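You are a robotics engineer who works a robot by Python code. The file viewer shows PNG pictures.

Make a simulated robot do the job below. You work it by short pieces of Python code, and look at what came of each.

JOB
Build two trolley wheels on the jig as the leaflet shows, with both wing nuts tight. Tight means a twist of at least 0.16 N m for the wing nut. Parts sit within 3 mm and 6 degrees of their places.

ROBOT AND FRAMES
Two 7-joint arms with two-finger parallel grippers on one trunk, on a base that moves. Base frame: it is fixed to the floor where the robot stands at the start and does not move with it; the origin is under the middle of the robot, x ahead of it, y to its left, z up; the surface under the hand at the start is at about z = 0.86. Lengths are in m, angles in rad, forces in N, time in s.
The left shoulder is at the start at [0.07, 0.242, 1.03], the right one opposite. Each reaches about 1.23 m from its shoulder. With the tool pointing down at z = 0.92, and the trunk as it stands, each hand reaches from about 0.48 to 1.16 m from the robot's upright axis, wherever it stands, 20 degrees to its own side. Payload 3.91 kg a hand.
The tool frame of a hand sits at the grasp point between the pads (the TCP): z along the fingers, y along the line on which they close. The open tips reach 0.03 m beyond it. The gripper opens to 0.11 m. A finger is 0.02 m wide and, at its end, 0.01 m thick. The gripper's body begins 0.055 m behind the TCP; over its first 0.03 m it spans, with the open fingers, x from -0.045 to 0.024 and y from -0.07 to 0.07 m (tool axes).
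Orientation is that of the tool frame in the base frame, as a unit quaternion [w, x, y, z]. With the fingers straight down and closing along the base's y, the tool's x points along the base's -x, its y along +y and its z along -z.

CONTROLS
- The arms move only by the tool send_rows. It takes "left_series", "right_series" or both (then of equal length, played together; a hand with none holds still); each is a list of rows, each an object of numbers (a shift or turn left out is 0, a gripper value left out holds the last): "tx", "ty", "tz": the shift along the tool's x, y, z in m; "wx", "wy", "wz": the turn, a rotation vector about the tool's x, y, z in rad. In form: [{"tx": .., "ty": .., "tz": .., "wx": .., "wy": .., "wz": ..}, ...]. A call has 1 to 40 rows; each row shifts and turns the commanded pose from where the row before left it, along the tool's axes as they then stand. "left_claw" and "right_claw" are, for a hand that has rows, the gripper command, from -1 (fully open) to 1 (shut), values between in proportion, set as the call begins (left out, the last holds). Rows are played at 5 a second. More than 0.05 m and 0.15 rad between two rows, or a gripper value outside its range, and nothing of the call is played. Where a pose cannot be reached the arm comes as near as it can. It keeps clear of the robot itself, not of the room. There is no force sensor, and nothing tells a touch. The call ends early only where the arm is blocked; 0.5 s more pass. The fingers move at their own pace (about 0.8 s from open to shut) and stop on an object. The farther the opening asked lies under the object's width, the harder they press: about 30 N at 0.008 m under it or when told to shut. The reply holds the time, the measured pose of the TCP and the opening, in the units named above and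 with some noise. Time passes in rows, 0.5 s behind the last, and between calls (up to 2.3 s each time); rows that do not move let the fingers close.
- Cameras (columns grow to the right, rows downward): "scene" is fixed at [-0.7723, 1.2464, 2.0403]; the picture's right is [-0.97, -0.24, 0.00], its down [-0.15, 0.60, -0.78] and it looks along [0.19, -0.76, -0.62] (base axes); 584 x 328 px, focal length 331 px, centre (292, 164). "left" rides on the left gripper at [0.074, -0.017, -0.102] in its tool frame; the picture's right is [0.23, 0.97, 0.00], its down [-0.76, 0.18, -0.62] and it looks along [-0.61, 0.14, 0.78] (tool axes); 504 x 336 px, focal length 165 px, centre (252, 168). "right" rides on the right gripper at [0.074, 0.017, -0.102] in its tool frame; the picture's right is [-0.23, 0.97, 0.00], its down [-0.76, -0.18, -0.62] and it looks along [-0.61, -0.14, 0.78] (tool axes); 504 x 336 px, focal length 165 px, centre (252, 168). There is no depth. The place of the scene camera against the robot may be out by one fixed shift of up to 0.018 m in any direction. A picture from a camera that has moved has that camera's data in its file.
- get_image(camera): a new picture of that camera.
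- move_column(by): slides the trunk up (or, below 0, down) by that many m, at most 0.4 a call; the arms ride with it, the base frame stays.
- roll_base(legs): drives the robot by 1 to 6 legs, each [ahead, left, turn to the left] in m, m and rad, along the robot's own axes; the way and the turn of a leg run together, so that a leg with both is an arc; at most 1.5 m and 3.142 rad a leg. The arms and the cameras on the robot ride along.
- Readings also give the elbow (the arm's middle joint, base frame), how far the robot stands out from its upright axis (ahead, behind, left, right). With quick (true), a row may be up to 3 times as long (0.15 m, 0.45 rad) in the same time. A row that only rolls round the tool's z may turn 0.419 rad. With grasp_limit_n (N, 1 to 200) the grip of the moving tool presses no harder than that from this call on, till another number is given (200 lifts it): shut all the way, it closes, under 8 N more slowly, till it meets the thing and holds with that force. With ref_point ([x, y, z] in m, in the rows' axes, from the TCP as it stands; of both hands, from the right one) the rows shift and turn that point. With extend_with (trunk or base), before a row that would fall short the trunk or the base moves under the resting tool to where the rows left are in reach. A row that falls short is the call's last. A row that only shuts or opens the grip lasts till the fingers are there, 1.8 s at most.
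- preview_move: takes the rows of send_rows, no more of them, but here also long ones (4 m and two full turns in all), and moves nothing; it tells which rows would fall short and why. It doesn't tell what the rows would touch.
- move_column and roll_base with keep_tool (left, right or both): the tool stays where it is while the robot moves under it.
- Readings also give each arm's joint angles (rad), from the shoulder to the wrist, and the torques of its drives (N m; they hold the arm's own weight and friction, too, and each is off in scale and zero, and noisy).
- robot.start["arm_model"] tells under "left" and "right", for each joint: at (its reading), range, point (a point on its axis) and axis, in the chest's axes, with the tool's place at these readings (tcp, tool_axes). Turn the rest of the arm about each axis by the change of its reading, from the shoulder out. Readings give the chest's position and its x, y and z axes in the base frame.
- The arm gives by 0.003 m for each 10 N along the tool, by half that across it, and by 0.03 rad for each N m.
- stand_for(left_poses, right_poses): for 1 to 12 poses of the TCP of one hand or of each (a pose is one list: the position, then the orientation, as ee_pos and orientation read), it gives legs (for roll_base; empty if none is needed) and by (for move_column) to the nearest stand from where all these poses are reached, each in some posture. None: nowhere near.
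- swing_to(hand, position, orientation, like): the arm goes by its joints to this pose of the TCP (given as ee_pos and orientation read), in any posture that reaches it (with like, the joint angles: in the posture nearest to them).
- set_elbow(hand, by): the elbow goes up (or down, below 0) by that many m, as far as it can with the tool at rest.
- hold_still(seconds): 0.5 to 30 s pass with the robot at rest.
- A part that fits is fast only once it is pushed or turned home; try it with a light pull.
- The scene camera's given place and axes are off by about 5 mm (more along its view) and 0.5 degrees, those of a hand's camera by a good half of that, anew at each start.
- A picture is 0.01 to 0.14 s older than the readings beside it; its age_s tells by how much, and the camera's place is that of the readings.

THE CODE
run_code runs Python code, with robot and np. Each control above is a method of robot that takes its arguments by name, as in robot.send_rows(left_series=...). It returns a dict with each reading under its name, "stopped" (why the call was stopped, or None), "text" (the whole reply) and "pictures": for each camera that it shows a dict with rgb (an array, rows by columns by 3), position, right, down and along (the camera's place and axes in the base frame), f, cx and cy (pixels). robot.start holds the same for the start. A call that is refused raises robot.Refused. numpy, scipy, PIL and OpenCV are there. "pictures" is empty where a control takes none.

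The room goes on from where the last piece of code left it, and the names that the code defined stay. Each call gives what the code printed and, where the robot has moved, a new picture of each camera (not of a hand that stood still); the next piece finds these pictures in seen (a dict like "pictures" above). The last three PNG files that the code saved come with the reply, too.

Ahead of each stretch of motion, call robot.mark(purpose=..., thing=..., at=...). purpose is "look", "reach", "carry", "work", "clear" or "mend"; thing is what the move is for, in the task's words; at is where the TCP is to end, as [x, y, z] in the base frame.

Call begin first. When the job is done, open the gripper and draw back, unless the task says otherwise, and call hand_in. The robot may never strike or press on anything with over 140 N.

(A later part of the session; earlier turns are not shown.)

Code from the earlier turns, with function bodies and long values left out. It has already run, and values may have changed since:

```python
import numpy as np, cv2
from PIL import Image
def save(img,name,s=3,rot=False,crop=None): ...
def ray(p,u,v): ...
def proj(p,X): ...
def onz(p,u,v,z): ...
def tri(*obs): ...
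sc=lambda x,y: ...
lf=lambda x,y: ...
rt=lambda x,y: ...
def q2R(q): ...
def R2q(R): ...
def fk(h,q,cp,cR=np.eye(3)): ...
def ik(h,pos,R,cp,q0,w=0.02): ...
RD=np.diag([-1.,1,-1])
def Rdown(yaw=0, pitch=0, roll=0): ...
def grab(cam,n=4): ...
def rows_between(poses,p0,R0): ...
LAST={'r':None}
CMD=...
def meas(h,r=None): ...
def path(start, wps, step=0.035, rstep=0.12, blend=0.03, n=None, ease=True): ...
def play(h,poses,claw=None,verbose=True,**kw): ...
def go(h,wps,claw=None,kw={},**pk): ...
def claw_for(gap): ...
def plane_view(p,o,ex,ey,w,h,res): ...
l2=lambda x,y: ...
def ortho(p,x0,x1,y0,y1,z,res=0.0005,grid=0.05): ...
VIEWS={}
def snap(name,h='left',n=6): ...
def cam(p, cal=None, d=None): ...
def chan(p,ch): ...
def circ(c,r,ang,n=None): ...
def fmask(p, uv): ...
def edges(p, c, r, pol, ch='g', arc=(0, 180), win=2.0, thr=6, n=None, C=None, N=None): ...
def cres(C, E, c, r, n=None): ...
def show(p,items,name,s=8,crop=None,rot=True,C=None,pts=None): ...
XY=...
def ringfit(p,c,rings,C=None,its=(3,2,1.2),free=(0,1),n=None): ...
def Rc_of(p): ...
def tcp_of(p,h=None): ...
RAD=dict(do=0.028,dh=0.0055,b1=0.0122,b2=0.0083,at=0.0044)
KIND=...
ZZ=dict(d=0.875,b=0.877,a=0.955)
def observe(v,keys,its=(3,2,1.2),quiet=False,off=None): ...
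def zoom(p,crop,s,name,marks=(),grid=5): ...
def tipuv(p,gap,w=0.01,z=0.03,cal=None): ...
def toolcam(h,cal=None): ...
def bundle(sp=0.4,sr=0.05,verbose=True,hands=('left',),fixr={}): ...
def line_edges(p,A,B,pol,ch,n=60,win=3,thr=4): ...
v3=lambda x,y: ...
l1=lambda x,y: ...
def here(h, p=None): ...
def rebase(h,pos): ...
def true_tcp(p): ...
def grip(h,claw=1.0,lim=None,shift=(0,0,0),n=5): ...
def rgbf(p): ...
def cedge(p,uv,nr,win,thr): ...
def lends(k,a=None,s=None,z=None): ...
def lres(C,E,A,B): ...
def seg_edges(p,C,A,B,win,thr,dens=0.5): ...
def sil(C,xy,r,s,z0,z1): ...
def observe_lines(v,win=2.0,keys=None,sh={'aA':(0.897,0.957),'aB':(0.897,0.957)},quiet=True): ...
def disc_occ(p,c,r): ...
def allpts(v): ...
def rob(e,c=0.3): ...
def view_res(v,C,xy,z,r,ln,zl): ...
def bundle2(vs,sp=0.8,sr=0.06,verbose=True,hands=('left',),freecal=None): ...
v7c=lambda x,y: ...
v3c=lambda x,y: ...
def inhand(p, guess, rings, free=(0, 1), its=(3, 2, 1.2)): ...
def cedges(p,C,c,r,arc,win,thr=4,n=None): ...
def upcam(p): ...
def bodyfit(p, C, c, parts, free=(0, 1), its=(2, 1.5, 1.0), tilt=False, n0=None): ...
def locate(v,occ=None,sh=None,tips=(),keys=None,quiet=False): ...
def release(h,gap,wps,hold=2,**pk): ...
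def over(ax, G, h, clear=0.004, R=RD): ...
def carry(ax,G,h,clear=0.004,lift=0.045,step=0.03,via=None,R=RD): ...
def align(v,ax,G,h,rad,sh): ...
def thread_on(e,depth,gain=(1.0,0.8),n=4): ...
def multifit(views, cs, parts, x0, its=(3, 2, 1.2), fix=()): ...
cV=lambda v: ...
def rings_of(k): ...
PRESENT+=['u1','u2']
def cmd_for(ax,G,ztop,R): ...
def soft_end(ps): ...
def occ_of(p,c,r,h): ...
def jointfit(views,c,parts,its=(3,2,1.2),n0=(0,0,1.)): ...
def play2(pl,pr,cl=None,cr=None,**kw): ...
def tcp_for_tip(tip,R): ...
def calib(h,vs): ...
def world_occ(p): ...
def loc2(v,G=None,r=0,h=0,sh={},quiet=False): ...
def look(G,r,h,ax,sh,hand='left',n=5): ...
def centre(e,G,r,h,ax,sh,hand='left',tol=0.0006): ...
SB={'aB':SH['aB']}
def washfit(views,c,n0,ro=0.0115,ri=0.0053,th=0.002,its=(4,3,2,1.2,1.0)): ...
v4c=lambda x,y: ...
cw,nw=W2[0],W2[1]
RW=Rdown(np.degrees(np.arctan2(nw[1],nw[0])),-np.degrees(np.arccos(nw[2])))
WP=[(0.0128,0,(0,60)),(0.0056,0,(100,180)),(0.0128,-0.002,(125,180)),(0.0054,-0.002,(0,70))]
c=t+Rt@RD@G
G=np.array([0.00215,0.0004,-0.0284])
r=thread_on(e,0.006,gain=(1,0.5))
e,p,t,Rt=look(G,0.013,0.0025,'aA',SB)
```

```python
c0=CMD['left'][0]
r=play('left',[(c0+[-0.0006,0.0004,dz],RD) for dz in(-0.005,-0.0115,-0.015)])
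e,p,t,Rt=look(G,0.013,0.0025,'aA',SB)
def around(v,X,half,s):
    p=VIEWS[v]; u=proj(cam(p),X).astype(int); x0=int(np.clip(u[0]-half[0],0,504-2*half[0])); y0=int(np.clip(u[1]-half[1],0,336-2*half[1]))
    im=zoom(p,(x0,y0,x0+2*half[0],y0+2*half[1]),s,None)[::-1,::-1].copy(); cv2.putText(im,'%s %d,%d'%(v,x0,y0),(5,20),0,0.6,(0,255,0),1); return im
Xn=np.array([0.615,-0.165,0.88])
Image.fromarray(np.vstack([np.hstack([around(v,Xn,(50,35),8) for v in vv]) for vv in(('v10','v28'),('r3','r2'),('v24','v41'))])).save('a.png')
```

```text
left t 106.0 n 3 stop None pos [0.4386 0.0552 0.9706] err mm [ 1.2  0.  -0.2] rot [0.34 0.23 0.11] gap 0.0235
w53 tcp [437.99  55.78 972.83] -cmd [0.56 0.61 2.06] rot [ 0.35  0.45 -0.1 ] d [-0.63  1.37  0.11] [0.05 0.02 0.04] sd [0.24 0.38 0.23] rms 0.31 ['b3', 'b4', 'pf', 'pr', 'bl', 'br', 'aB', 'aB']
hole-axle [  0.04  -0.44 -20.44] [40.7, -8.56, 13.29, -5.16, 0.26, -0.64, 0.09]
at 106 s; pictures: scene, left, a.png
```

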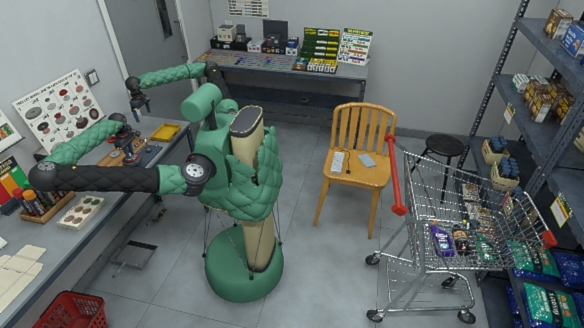

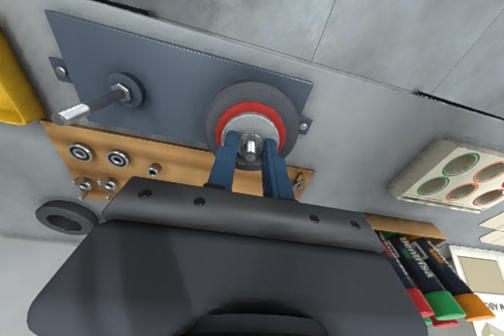

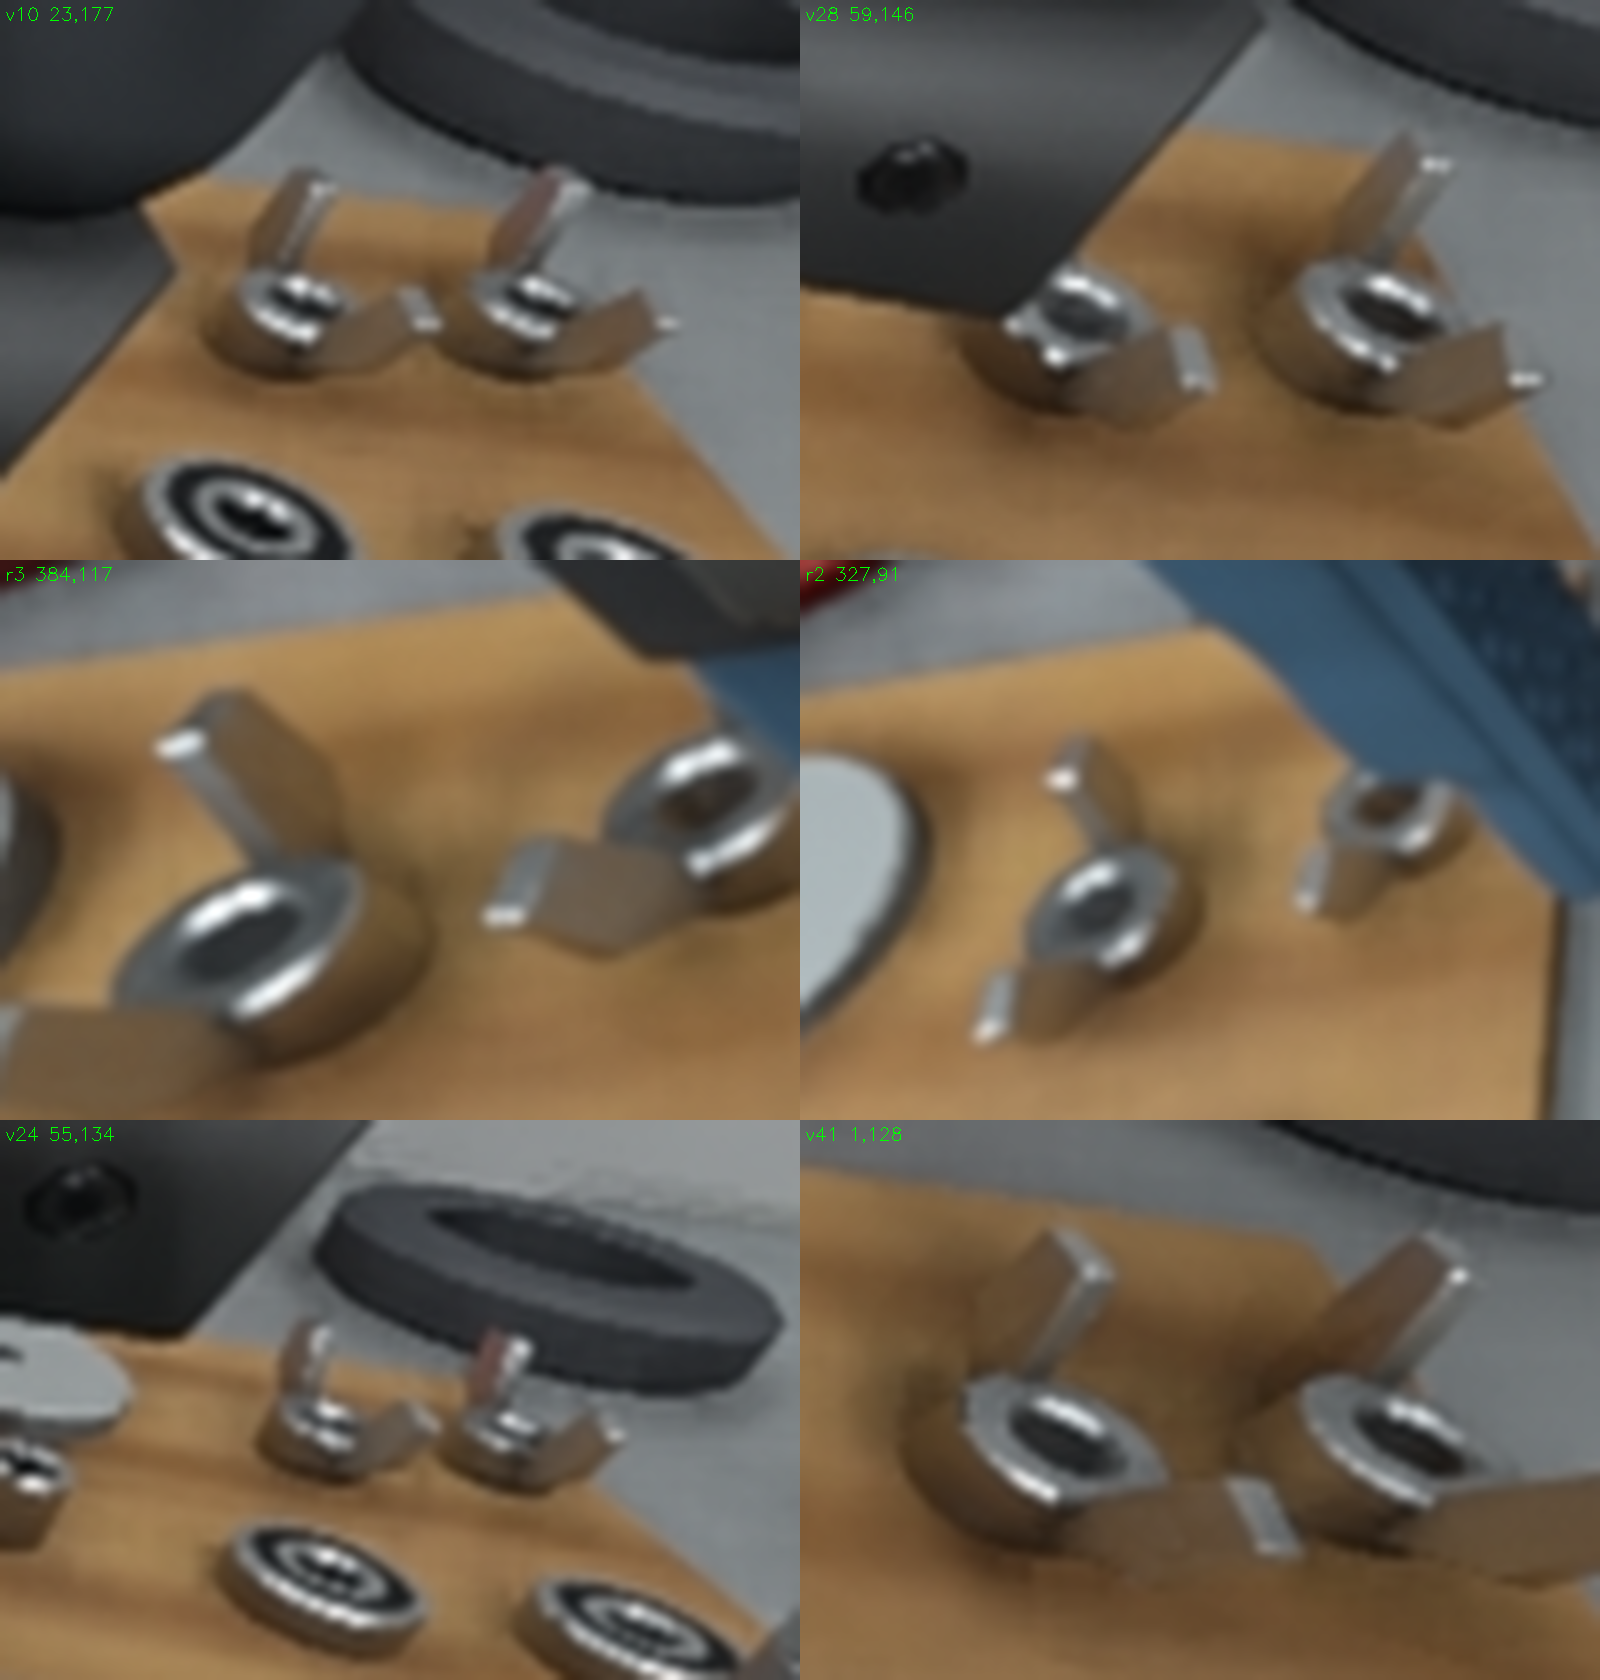

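```python
org={'v10':(23,177,0,0),'v28':(59,146,800,0),'r3':(384,117,0,560),'r2':(327,91,800,560),'v24':(55,134,0,1120),'v41':(1,128,800,1120)}
def o_(v,x,y): x0,y0,ox,oy=org[v]; return (cam(VIEWS[v]),x0+100-(x-ox)/8,y0+70-(y-oy)/8)
print('n1 hole',tri(o_('v10',300,303),o_('r3',238,940),o_('r2',1100,908),o_('v24',323,1423),o_('v41',1068,1437)))
print('n2 hole',tri(o_('v10',535,303),o_('v28',1385,312),o_('r3',705,795),o_('r2',1390,800),o_('v41',1408,1437)))
print('n1 far tip',tri(o_('v10',318,188),o_('r3',180,743),o_('r2',1061,778),o_('v24',320,1334),o_('v41',1095,1272)))
print('n1 near tip',tri(o_('v10',425,323),o_('v28',1195,380),o_('r2',990,1028),o_('v41',1278,1548)))
print('n1 near tip inner',tri(o_('v10',410,290),o_('v28',1185,328),o_('r2',1002,970),o_('v41',1248,1482)))
print('n2 far tip',tri(o_('v10',570,188),o_('v28',1437,163),o_('v24',517,1350),o_('v41',1457,1275)))
print('n2 near tip',tri(o_('v10',667,322),o_('v28',1525,379),o_('r3',503,914),o_('r2',1307,900)))
x,cs,ob=multifit({'v10':['n1','n2'],'v28':['n2'],'r3':['n1'],'r2':['n1'],'v41':['n1','n2'],'v40':['n1','n2'],'v26':['n2']},{'n1':(0.609,-0.149),'n2':(0.619,-0.19)},[('ro','zt',(20,80)),('ro','z0',(130,180))],dict(ro=0.0105,zt=0.877,z0=0.866),its=(3,2,1.2))
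```

```text
n1 hole (array([ 0.6081, -0.1505,  0.8757]), [array([-0. , -0.2]), array([-0.3,  0.2]), array([0.3, 0.2]), array([-0.7,  0.3]), array([ 1.6, -0.5])])
n2 hole (array([ 0.6174, -0.1918,  0.8759]), [array([-0.2, -0.1]), array([-0.2, -0.1]), array([0. , 0.2]), array([0.2, 0.3]), array([ 0.6, -0.3])])
n1 far tip (array([ 0.6235, -0.1496,  0.8894]), [array([-0.3, -0.2]), array([-0.2, -0.1]), array([-0. , -0.1]), array([-0.2,  0.4]), array([ 1.1, -0.1])])
n1 near tip (array([ 0.5849, -0.1511,  0.8892]), [array([ 0. , -0.1]), array([-0.2, -0.1]), array([ 0.1, -0. ]), array([0.3, 0.2])])
n1 near tip inner (array([ 0.5925, -0.1512,  0.8903]), [array([-0.1, -0. ]), array([-0.,  0.]), array([-0. , -0.1]), array([0.1, 0.2])])
n2 far tip (array([ 0.6349, -0.195 ,  0.8882]), [array([-0.3, -0.5]), array([ 0.2, -0.1]), array([-0. ,  0.3]), array([0.4, 0.3])])
n2 near tip (array([ 0.5945, -0.1895,  0.889 ]), [array([0.1, 0. ]), array([-0.3,  0.1]), array([-0.6,  0.1]), array([ 0.3, -0.2])])
{'ro': 0.0099, 'zt': 0.8763, 'z0': 0.8657} {'n1': array([ 0.6078, -0.1508]), 'n2': array([ 0.6171, -0.1918])} med 0.1450393385255922
at 106 s; pictures: none, as the robot has not moved
```

```python
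XY['n1']=(0.6079,-0.1507); XY['n2']=(0.6172,-0.1918); NZ=0.8763
c0=CMD['left'][0]
r=None
robot.mark(purpose="clear",thing="washer (right hand goes to the wing nut)",at=[0.64,0.23,1.02])
pl=[CMD['left']]*2+path(CMD['left'],[(c0+[0,0,0.02],RD),([0.495,0.085,1.0],RD)],step=0.03,blend=0.015)
Rn=Rdown(-7.8); tn=np.r_[XY['n2'],0.9012]
pr=path(CMD['right'],[(tn+[-0.02,-0.012,0.055],Rn)],n=len(pl))
r=play2(pl,pr,claw_for(0.045),claw_for(0.036))
p=snap('v54',n=6); t,Rt=loc2('v54',sh=SB)
c,n,Es,e=bodyfit(p,cam(p),[*XY['aA'],0.9398],[(0.0129,-0.0005,(25,180))],free=(0,1),its=(3,2,1.2)); print('washer',c*1000,e)
show(p,[(c,0.013),((*XY['aA'],0.9372),0.028)],'a.png',9,(170,0,300,130))
pl=path(CMD['left'],[([0.64,0.23,1.02],RD)],step=0.035)
robot.mark(purpose="reach",thing="wing nut",at=tn.round(4).tolist())
pr=soft_end(path(CMD['right'],[(tn+[0,0,0.03],Rn),(tn+[0,0,0.0005],Rn)],n=len(pl)-1,blend=0.015))
r=play2(pl,pr)
p=snap('r7','right',n=8); t,Rt=loc2('r7')
NP=[(0.0099,0,(25,75)),(0.0099,-0.0106,(115,160))]
print('G',RD@Rt.T@(np.r_[XY['n2'],NZ]-t)*1000)
show(p,[((*XY['n2'],NZ),0.01),((*XY['n2'],NZ),0.005),((*XY['n2'],0.8657),0.01)],'b.png',11,(200,85,310,185))
```

```text
left t 107.7 n 6 stop None pos [0.4953 0.0852 0.9991] err mm [ 0.3  0.2 -0.9] rot [-0.11  0.23  0.  ] gap 0.0444
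right t 107.7 n 6 stop None pos [ 0.596  -0.2051  0.9564] err mm [-1.2 -1.3  0.2] rot [-0.24 -0.1   0.12] gap 0.0538
v54 tcp [ 494.85   85.87 1000.12] -cmd [-0.15  0.87  0.12] rot [-0.09  0.43 -0.09] d [-0.3   0.35  1.11] [-0.02  0.09  0.  ] sd [0.21 0.26 0.21] rms 0.26 ['d3', 'd4', 'b3', 'b4', 'pf', 'pl', 'pr', 'bf', 'bl', 'br', 'aB', 'aB']
washer [440.5723  56.8762 939.8   ] 0.19225889484349315
left t 110.5 n 7 stop None pos [0.6392 0.2306 1.0203] err mm [-0.8  0.6  0.3] rot [-0.11  0.23  0.11] gap 0.0444
right t 110.5 n 7 stop None pos [ 0.6161 -0.1925  0.9028] err mm [-1.1 -0.7  1.1] rot [-0.02 -0.34  0.  ] gap 0.036
r7 tcp [ 615.87 -191.39  902.75] -cmd [-1.33  0.41  1.05] rot [ 0.1  -0.18 -0.01] d [-1.84  0.33 -0.92] [-0.    0.01  0.04] sd [0.13 0.13 0.11] rms 0.19 ['d4', 'b3', 'b4', 'bf', 'br']
G [  1.2986  -0.2804 -26.4579]
at 110 s; pictures: scene, right, left, a.png, b.png
```

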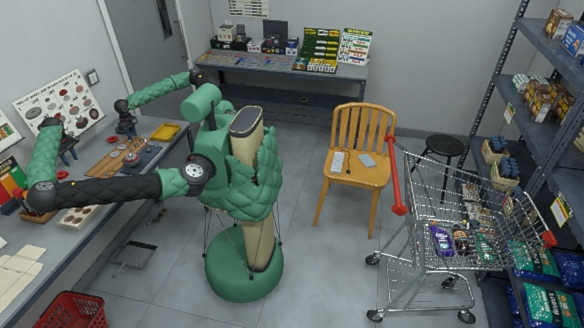

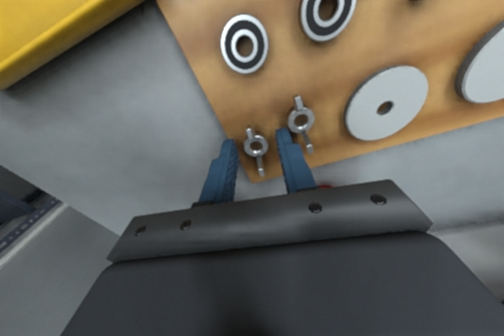

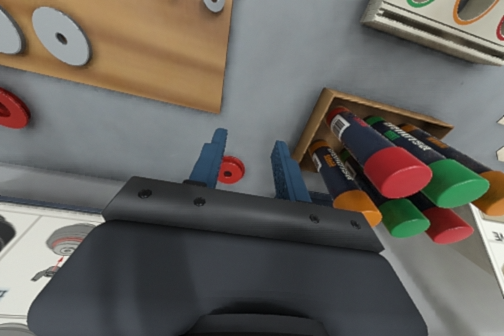

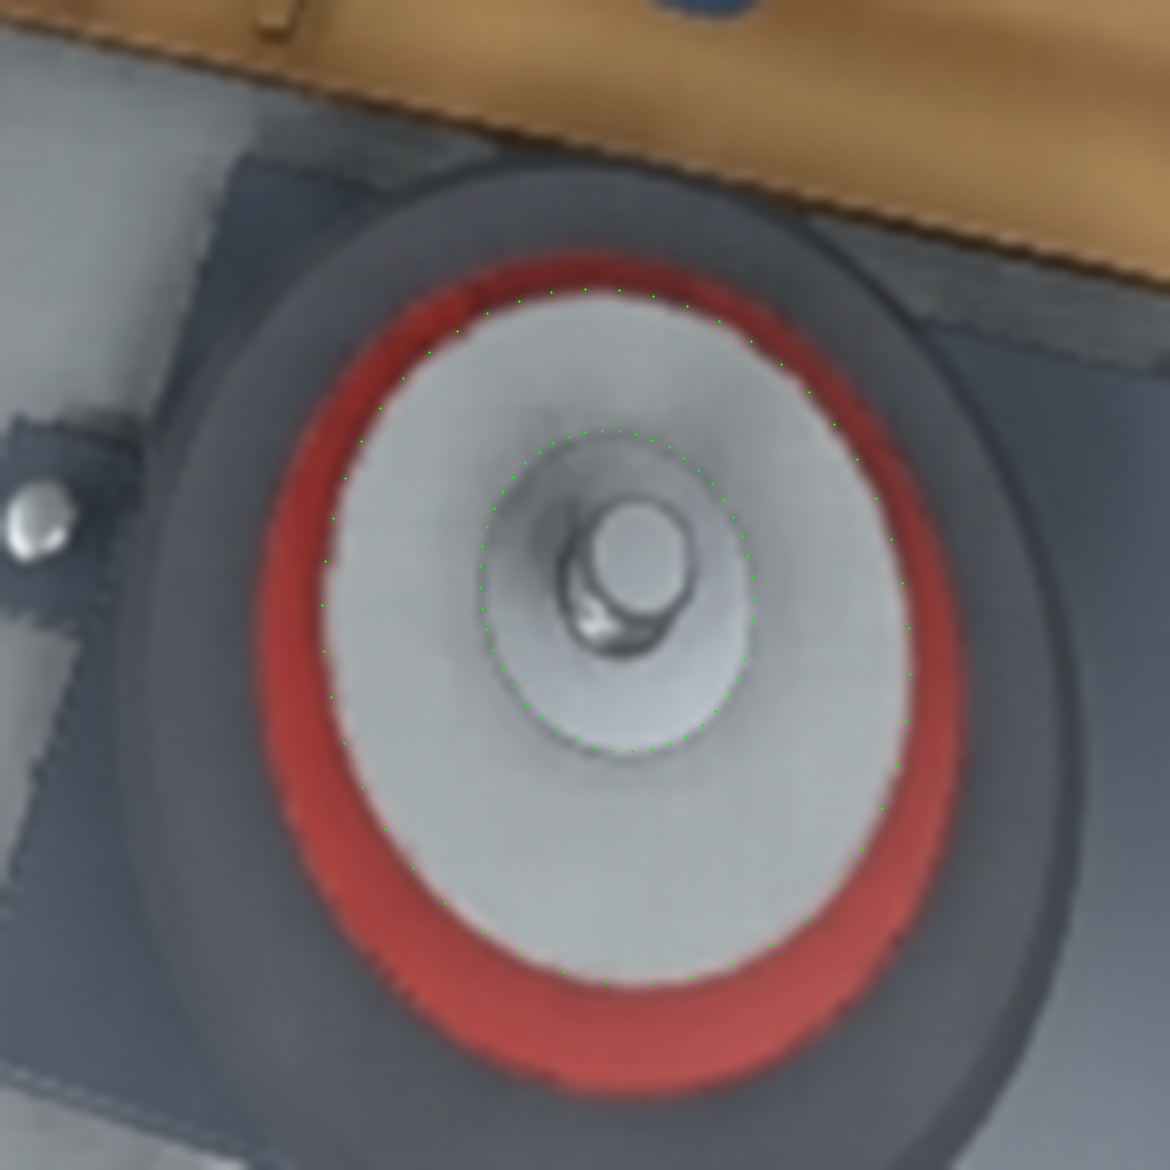

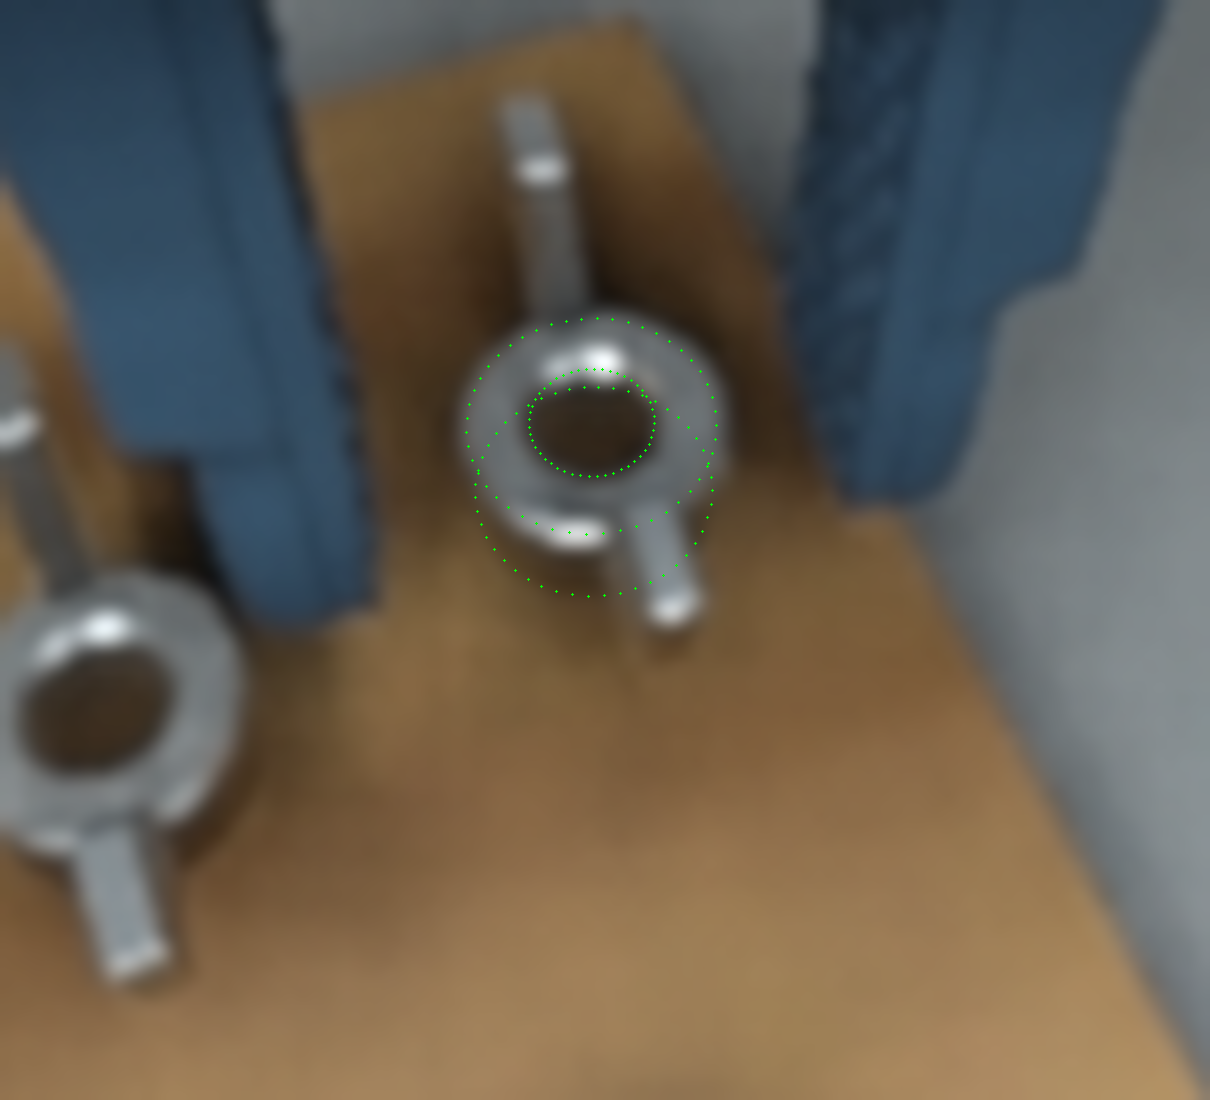

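```python
r=grip('right',1.0,20,(0,-0.0003,-0.0007),n=3)
p=snap('r8','right',n=8); t,Rt=loc2('r8')
NP=[(0.0104,0,(20,70)),(0.0053,0,(70,180))]
for v in('r7','r8'):
    t,Rt=true_tcp(VIEWS[v]); c,n,Es,e=bodyfit(VIEWS[v],cam(VIEWS[v]),[*XY['n2'],NZ],NP); GN=RD@Rt.T@(c-t); print(v,c*1000,e,'G',GN*1000)
show(p,[(c,0.0104),(c,0.0053),(c-[0,0,0.0106],0.0104)],'b.png',11,(200,95,310,185))
print([l for l in r['text'].split('\n') if 'allow' in l],r['right_joint angles'])
```

```text
right t 112.0 n 3 stop None pos [ 0.6176 -0.1932  0.9006] err mm [ 0.4 -1.1 -0.4] rot [0.   0.   0.12] gap 0.0201
r8 tcp [ 616.55 -191.82  901.77] -cmd [-0.65  0.28  0.77] rot [ 0.05  0.04 -0.02] d [-1.28 -0.4   0.14] [-0.   -0.01 -0.03] sd [0.13 0.13 0.11] rms 0.2 ['d4', 'b3', 'b4', 'bf', 'br']
r7 [ 617.2693 -191.9013  876.3   ] 0.12202177747016354 G [  1.381   -0.3713 -26.458 ]
r8 [ 617.056  -191.9434  876.3   ] 0.11963906013963957 G [  0.5418  -0.0718 -25.4703]
["right joints allow a turn about the tool's z of: [5.061, -1.047]"] [1.854, 0.817, -1.796, 1.908, -1.405, 1.485, -1.941]
at 112 s; pictures: scene, right, b.png
```

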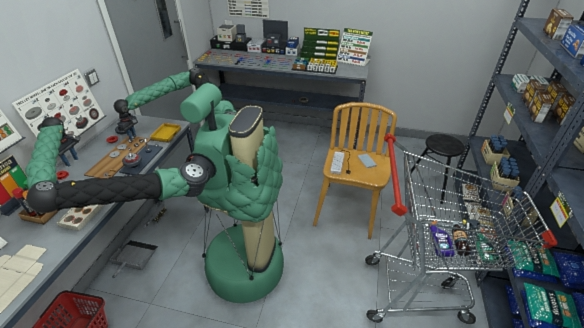

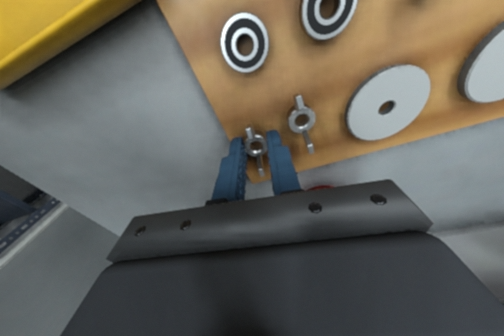

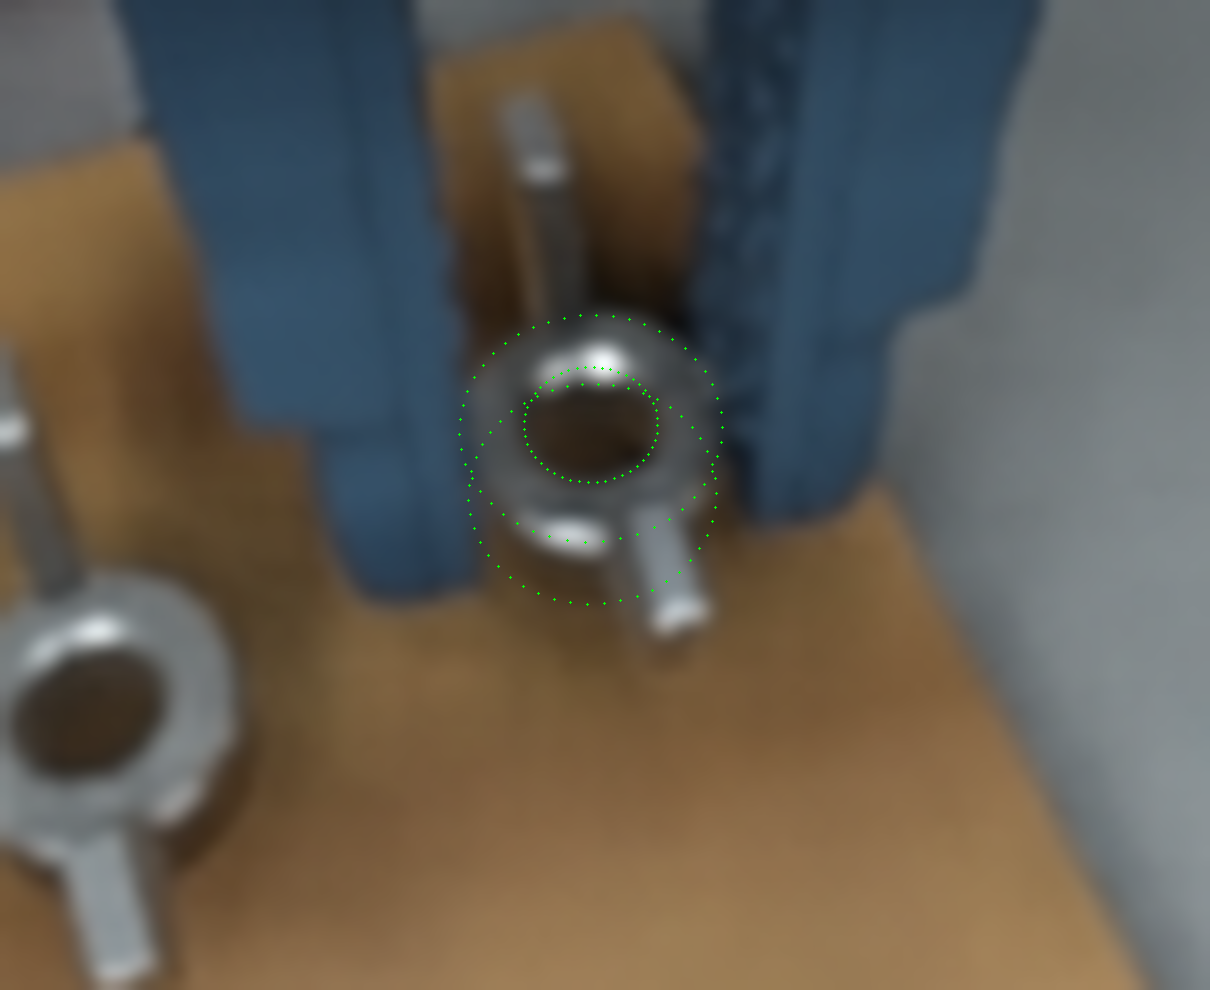

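```python
# the built wheel's rings as landmarks
KIND['e']=[('ed',1,'G',(0,180))]; RAD['ed']=0.0279; ZZ['e']=0.9367; XY['eA']=(0.4398,0.0568)
KIND['f']=[('fr',1,'r',(0,180))]; RAD['fr']=0.0349; ZZ['f']=0.9273; XY['fA']=(0.439,0.057)
for v in('v49','v54','w49','w51'):
    print(v,[ (ringfit(VIEWS[v],[*XY[k],ZZ[k[0]]],rings_of(k),free=fr)[0]*1000).round(2) for k in('eA','fA') for fr in((0,1),)], (ringfit(VIEWS[v],[*XY['eA'],ZZ['e']],rings_of('eA'),free=(0,1,2))[0]*1000).round(2))
R65=Rdown(65); c0,R0=CMD['right']
OFFR=np.array([-0.0007,0.0008,0.0012])
tg=np.r_[XY['aA'],ZZ['a']+0.004+0.0108]-R65@RD@GN-OFFR
ps=soft_end(path(CMD['right'],[(c0+[0,0,0.06],R0),([0.54,-0.09,1.02],Rdown(25)),(tg+[0.015,-0.02,0.016],R65),(tg,R65)],step=0.033,rstep=0.135,blend=0.025))
print(len(ps),robot.preview_move(right_series=rows_between(ps,*CMD['right']))['text'])
```

```text
v49 [array([439.82,  56.76, 936.7 ]), array([439.25,  56.5 , 927.3 ])] [439.82  56.75 936.63]
v54 [array([439.65,  56.62, 936.7 ]), array([439.11,  56.35, 927.3 ])] [439.64  56.65 936.97]
w49 [array([439.82,  56.69, 936.7 ]), array([439.39,  56.55, 927.3 ])] [439.58  56.64 937.59]
w51 [array([439.83,  56.79, 936.7 ]), array([439.34,  56.63, 927.3 ])] [439.4   56.69 938.38]
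15 every row is in reach
at 112 s; pictures: scene
```

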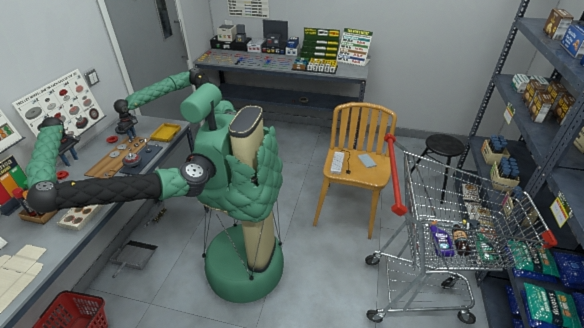

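```python
XY['eA']=(0.43978,0.05672); XY['fA']=(0.43927,0.0565)
robot.mark(purpose="carry",thing="wing nut onto the left axle",at=[0.440,0.057,0.998])
r=play('right',ps)
def loc3(v,G,r_,h,sh,wheel,quiet=False):
    p=VIEWS[v]; p['d']=np.zeros(6); t,Rt=true_tcp(p); w=world_occ(p)
    if G is None: p['occ']=w
    else:
        o=occ_of(p,t+Rt@RD@G,r_,h); p['occ']=lambda uv:o(uv)|w(uv)
    ks=[k for k in PRESENT if not p['occ'](proj(cam(p),circ([*XY[k],ZZ[k[0]]],0.012,np.linspace(0,6,8)))).any()]
    return locate(v,sh=sh,keys=ks+wheel,quiet=quiet)
p=snap('r9','right',n=8); t,Rt=loc3('r9',GN,0.024,0.011,{},['eA','fA'])
c=t+Rt@RD@GN; e=c-[0,0,0.0108]-np.r_[XY['aA'],ZZ['a']]; print('hole-axle',e*1000,bodyfit(p,upcam(p),GN,NP)[0]*1000)
print([l for l in r['text'].split('\n') if 'allow' in l],r['right_joint angles'],r['right_joint torques'])
show(p,[(c,0.0104),(c-[0,0,0.0106],0.0104),((*XY['aA'],0.94),0.0047)],'a.png',4,(100,0,504,220),pts=allpts('r9'))
show(p,[(c,0.0104),(c-[0,0,0.0106],0.0104),((*XY['aA'],0.94),0.0047)],'b.png',11,(200,85,310,185))
```

```text
right t 116.2 n 15 stop None pos [0.441  0.0529 1.0023] err mm [ 0.7 -2.6  0.9] rot [0.1  0.06 0.09] gap 0.0201
r9 tcp [ 441.08   54.33 1001.61] -cmd [ 0.8  -1.2   0.18] rot [0.11 0.15 0.02] d [ 0.48 -0.78 -1.19] [-0.05  0.12 -0.08] sd [0.16 0.2  0.23] rms 0.42 ['d3', 'd4', 'b3', 'u2', 'eA', 'fA', 'pf', 'bf', 'bl']
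hole-axle [ 1.4332 -1.9509  2.9765] [  0.2498  -0.4973 -25.4703]
["right joints allow a turn about the tool's z of: [6.283, -0.349]"] [1.901, 0.463, -1.567, 2.091, -1.248, 1.552, -2.649] [28.95, -2.19, 10.13, -10.89, 0.14, -0.86, -0.14]
at 116 s; pictures: scene, right, a.png, b.png
```

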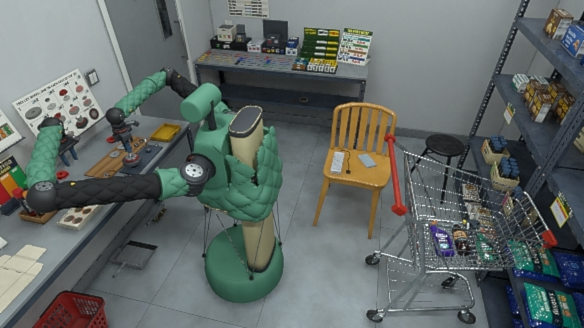

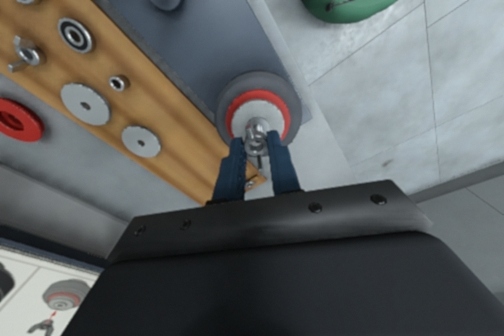

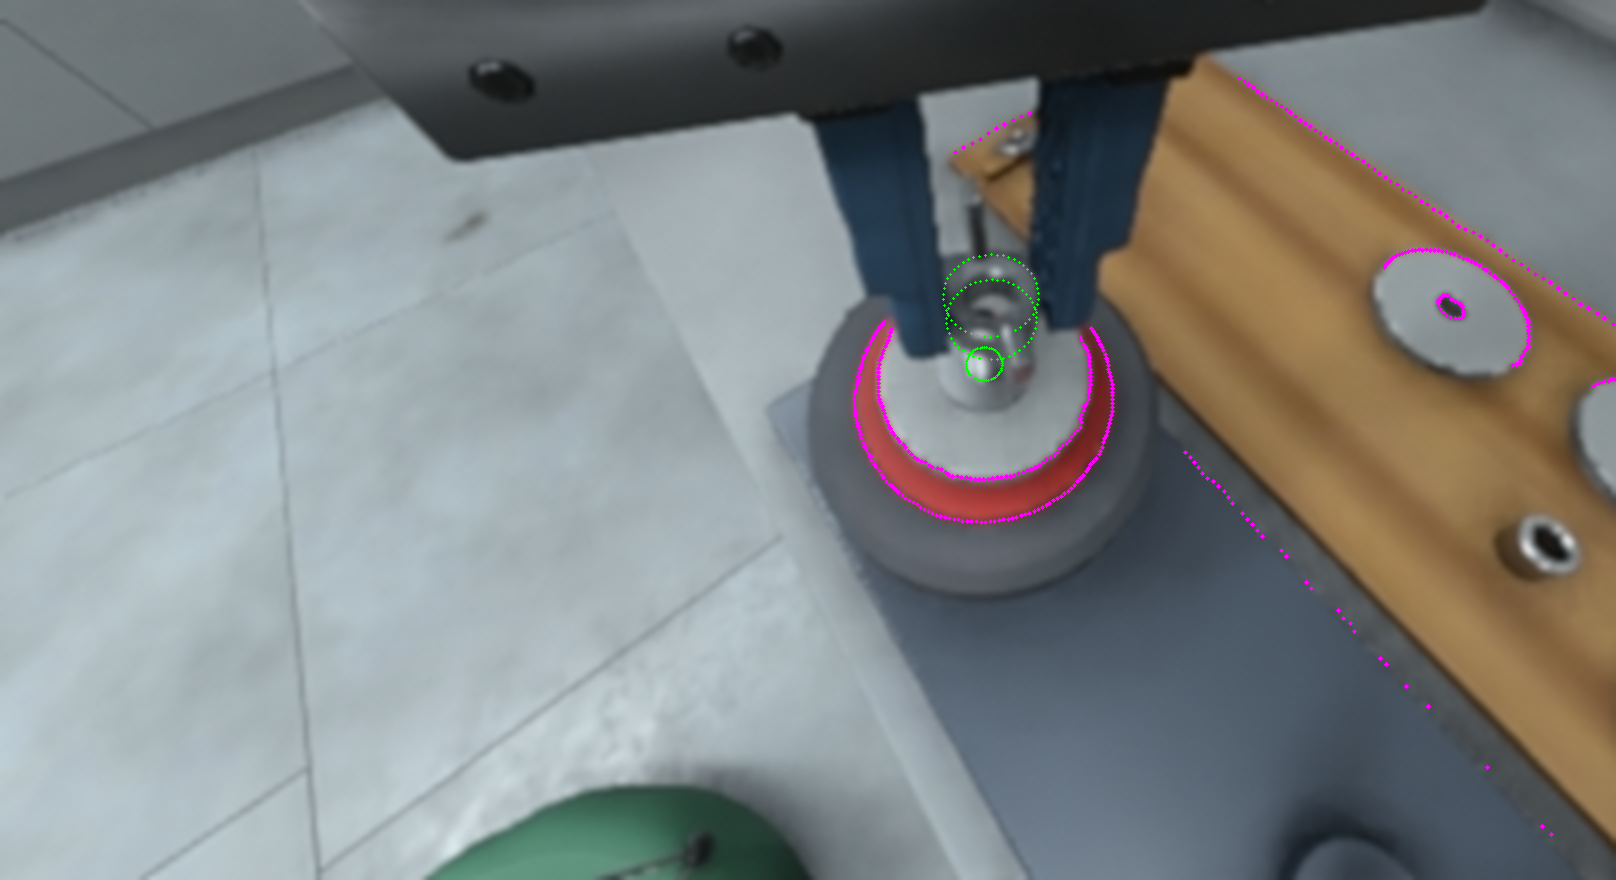

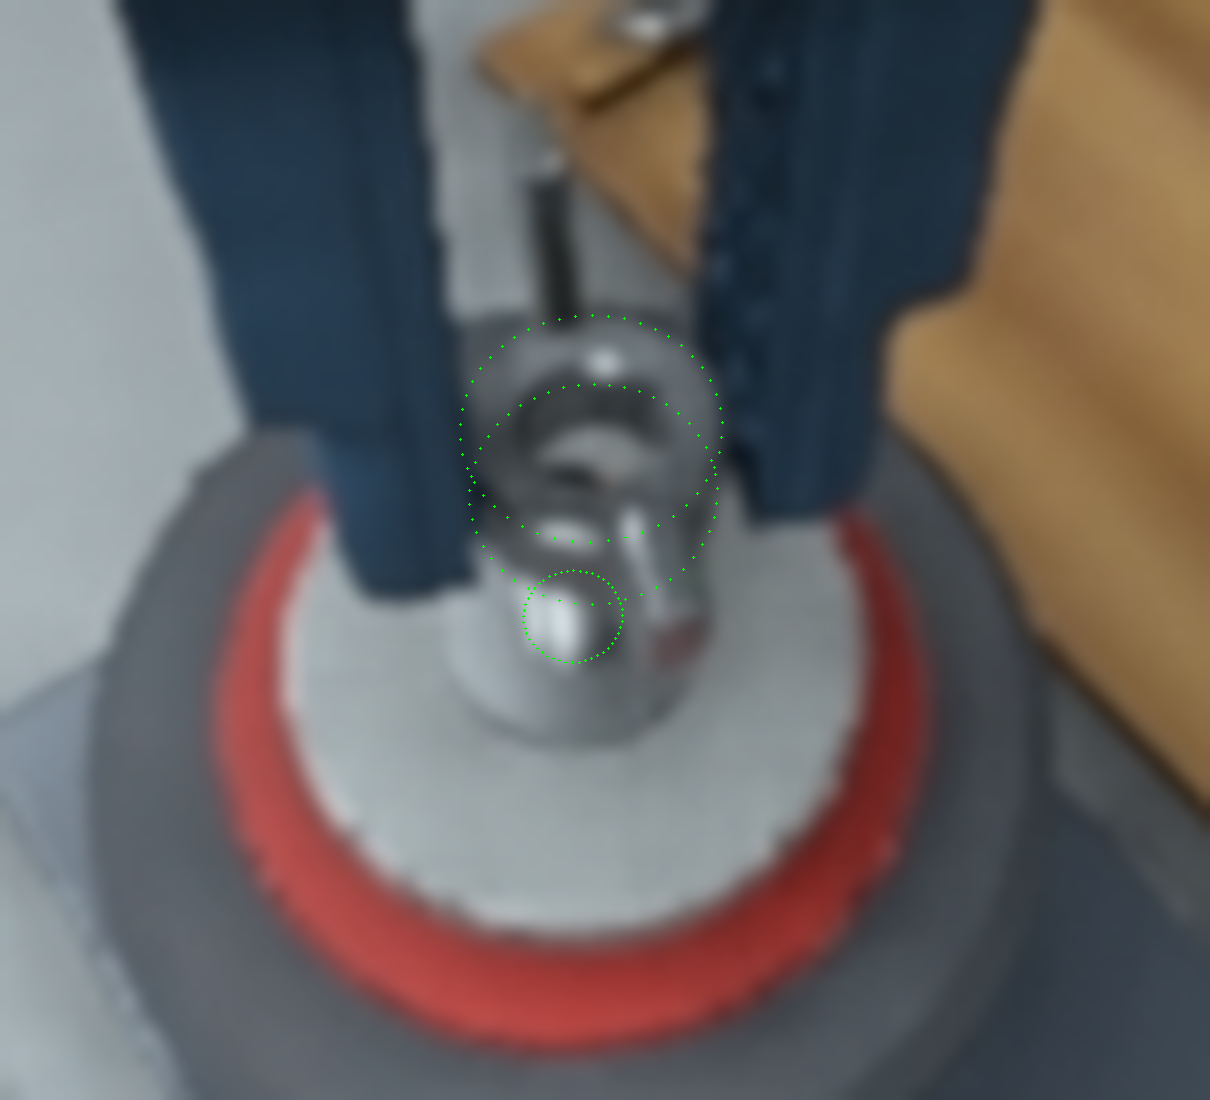

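```python
import inspect
p=VIEWS['r9']; t,Rt=true_tcp(p); C=cam(p)
save(p['rgb'],'a.png',s=3,rot=True)
print(t, proj(C,np.r_[XY['aA'],ZZ['a']]))
u=proj(C,np.r_[XY['aA'],ZZ['a']]).astype(int)
show(p,[(np.r_[XY['aA'],ZZ['a']],0.0047),(t+Rt@RD@GN,0.0104),(t+Rt@RD@GN,0.0053)],'b.png',s=9,crop=(u[0]-60,u[1]-55,u[0]+60,u[1]+45))
```

```text
[0.4411 0.0543 1.0016] [258.475  139.4501]
at 116 s; pictures: a.png, b.png
```

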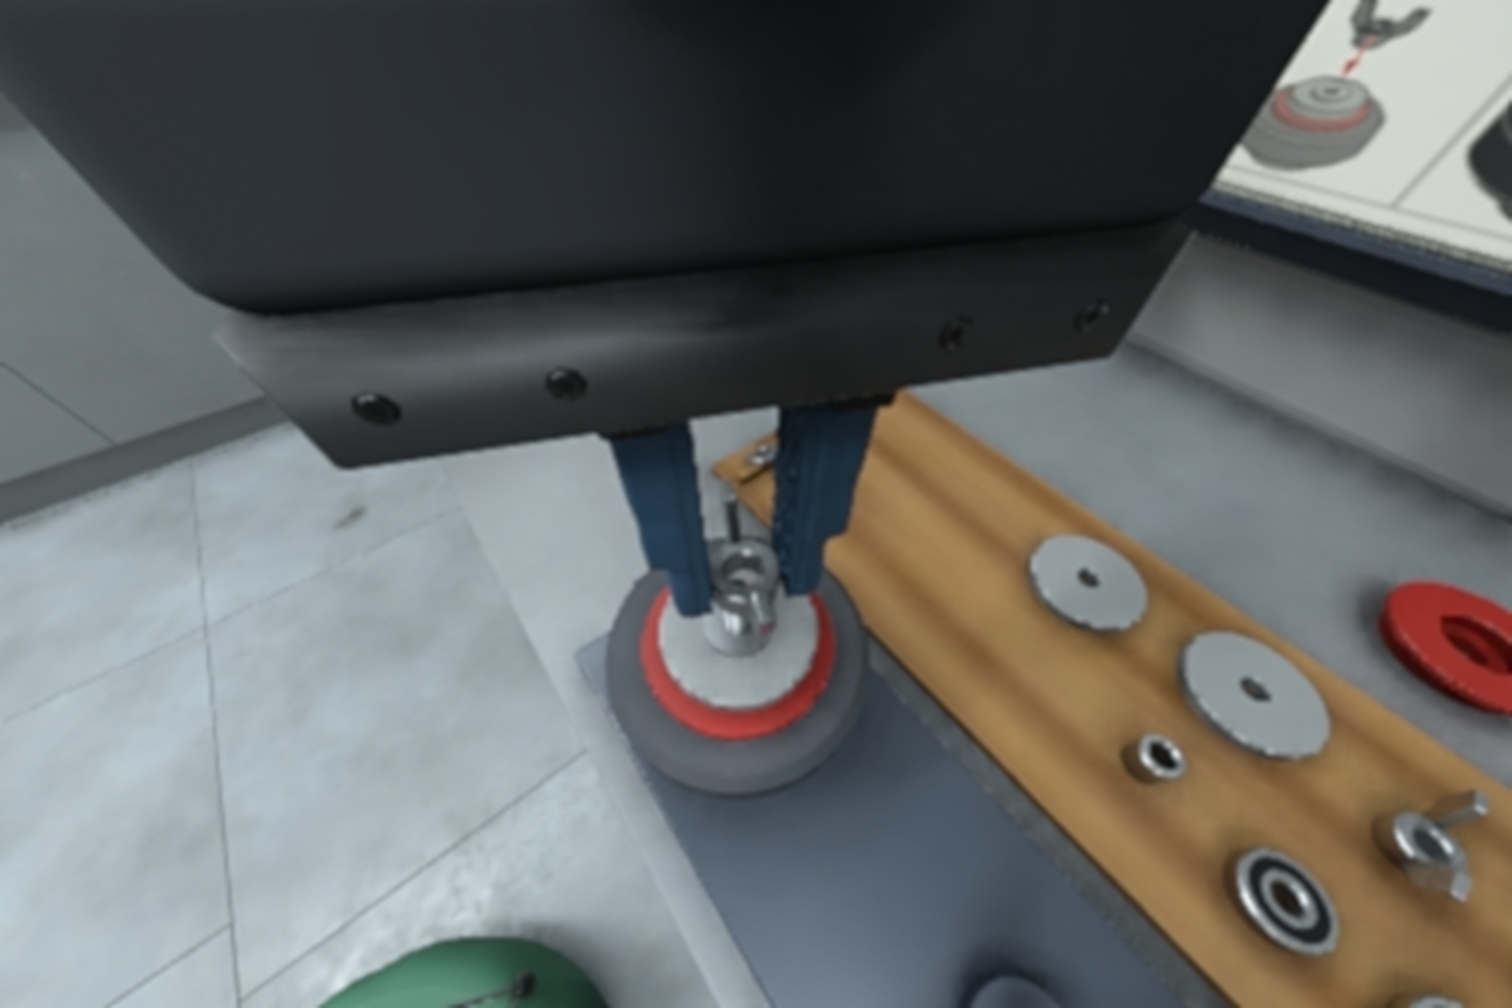

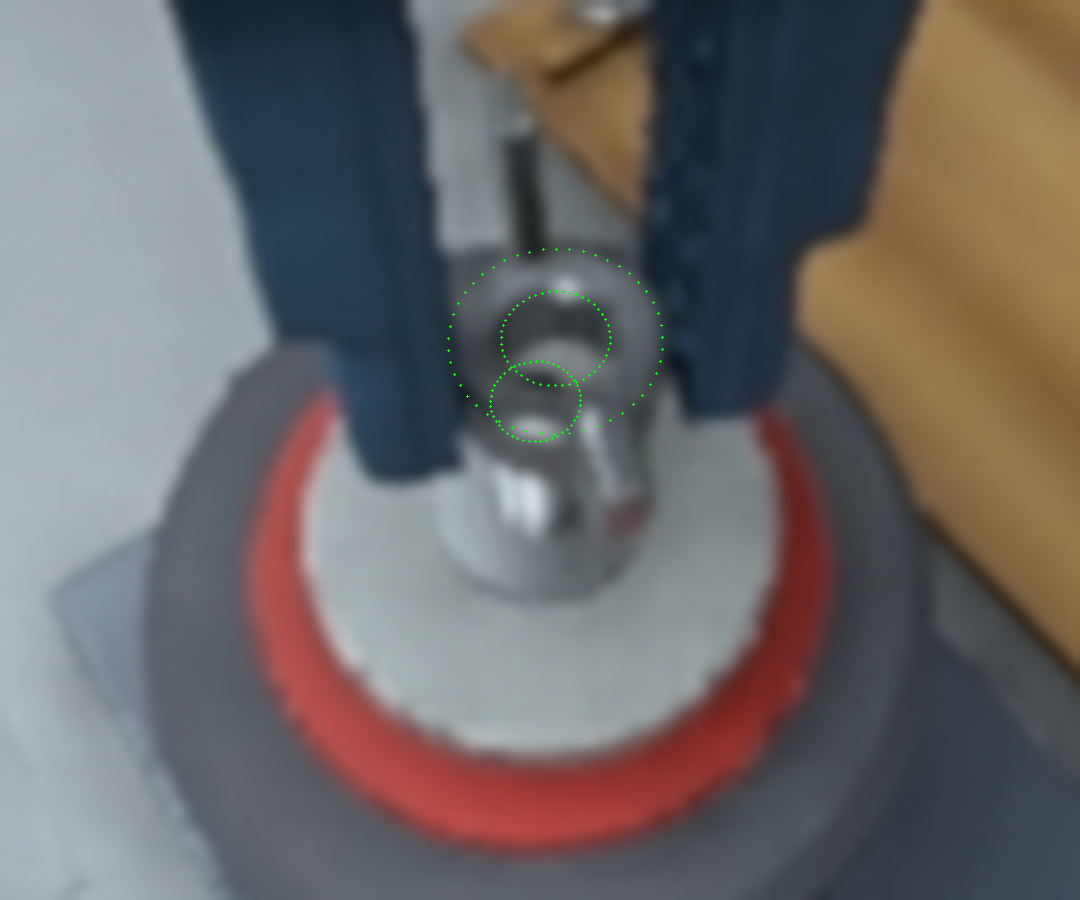

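```python
RN=[10]
def look3(G,r,h,ax,sh,wheel,hand='right',n=5,quiet=False):
    v='r%d'%RN[0]; RN[0]+=1; p=snap(v,hand,n=n); t,Rt=loc3(v,G,r,h,sh,wheel,quiet=quiet)
    e=t+Rt@RD@G-[0,0,h]-np.r_[XY[ax],ZZ['a']]; print(v,'hole-axle',(e*1000).round(2),LAST['r'][hand+'_joint torques']); return e,p,t,Rt
robot.mark(purpose='carry',thing='wing nut',at=[0.439,0.057,0.998])
c0,R0=CMD['right']
play('right',[(c0+[-0.0012,0.0017,-0.001],R0)]*2)
e,p,t,Rt=look3(GN,0.024,0.011,'aA',{},['eA','fA'])
```

```text
right t 116.7 n 2 stop None pos [0.4387 0.0566 0.9989] err mm [-0.4 -0.6 -1.5] rot [0.1  0.06 0.09] gap 0.0201
r10 tcp [ 439.66   55.7  1000.78] -cmd [ 0.58 -1.53  0.34] rot [0.06 0.18 0.04] d [ 1.24 -0.22 -0.14] [ 0.02  0.12 -0.16] sd [0.15 0.18 0.22] rms 0.39 ['d3', 'd4', 'b3', 'u2', 'eA', 'fA', 'pf', 'bf', 'bl']
r10 hole-axle [-0.   -0.6   1.94] [29.03, -2.22, 10.34, -11.09, -0.14, -0.97, -0.3]
at 117 s; pictures: scene
```

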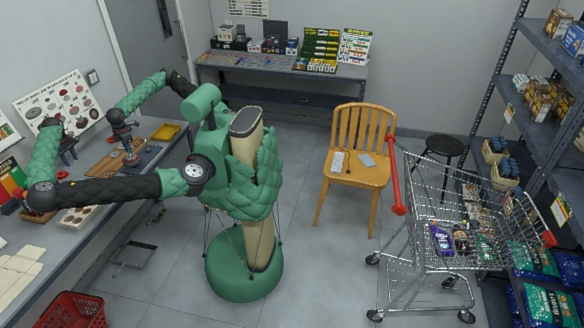

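```python
c0,R0=CMD['right']
play('right',[(c0+[0,0.0005,-0.0015],R0),(c0+[0,0.0005,-0.003],R0),(c0+[0,0.0005,-0.004],R0)])
e,p,t,Rt=look3(GN,0.024,0.011,'aA',{},['eA','fA'])
C=cam(p); u=proj(C,np.r_[XY['aA'],ZZ['a']]).astype(int)
show(p,[(np.r_[XY['aA'],ZZ['a']],0.0047),(t+Rt@RD@GN,0.0104),(t+Rt@RD@GN,0.0053)],'b.png',s=9,crop=(u[0]-60,u[1]-55,u[0]+60,u[1]+45))
```

```text
right t 117.6 n 3 stop None pos [0.4392 0.0552 0.9976] err mm [ 0.1 -2.5  1.2] rot [0.1  0.06 0.09] gap 0.0201
r11 tcp [439.24  56.36 996.92] -cmd [ 0.15 -1.37  0.48] rot [0.03 0.16 0.02] d [ 0.05 -1.68 -0.59] [0.03 0.17 0.04] sd [0.15 0.18 0.23] rms 0.41 ['d3', 'd4', 'b3', 'u2', 'eA', 'fA', 'pf', 'bf', 'bl']
r11 hole-axle [-0.42  0.04 -1.92] [27.49, -0.97, 10.75, -11.49, 0.11, -0.71, -0.29]
at 118 s; pictures: scene, right, b.png
```

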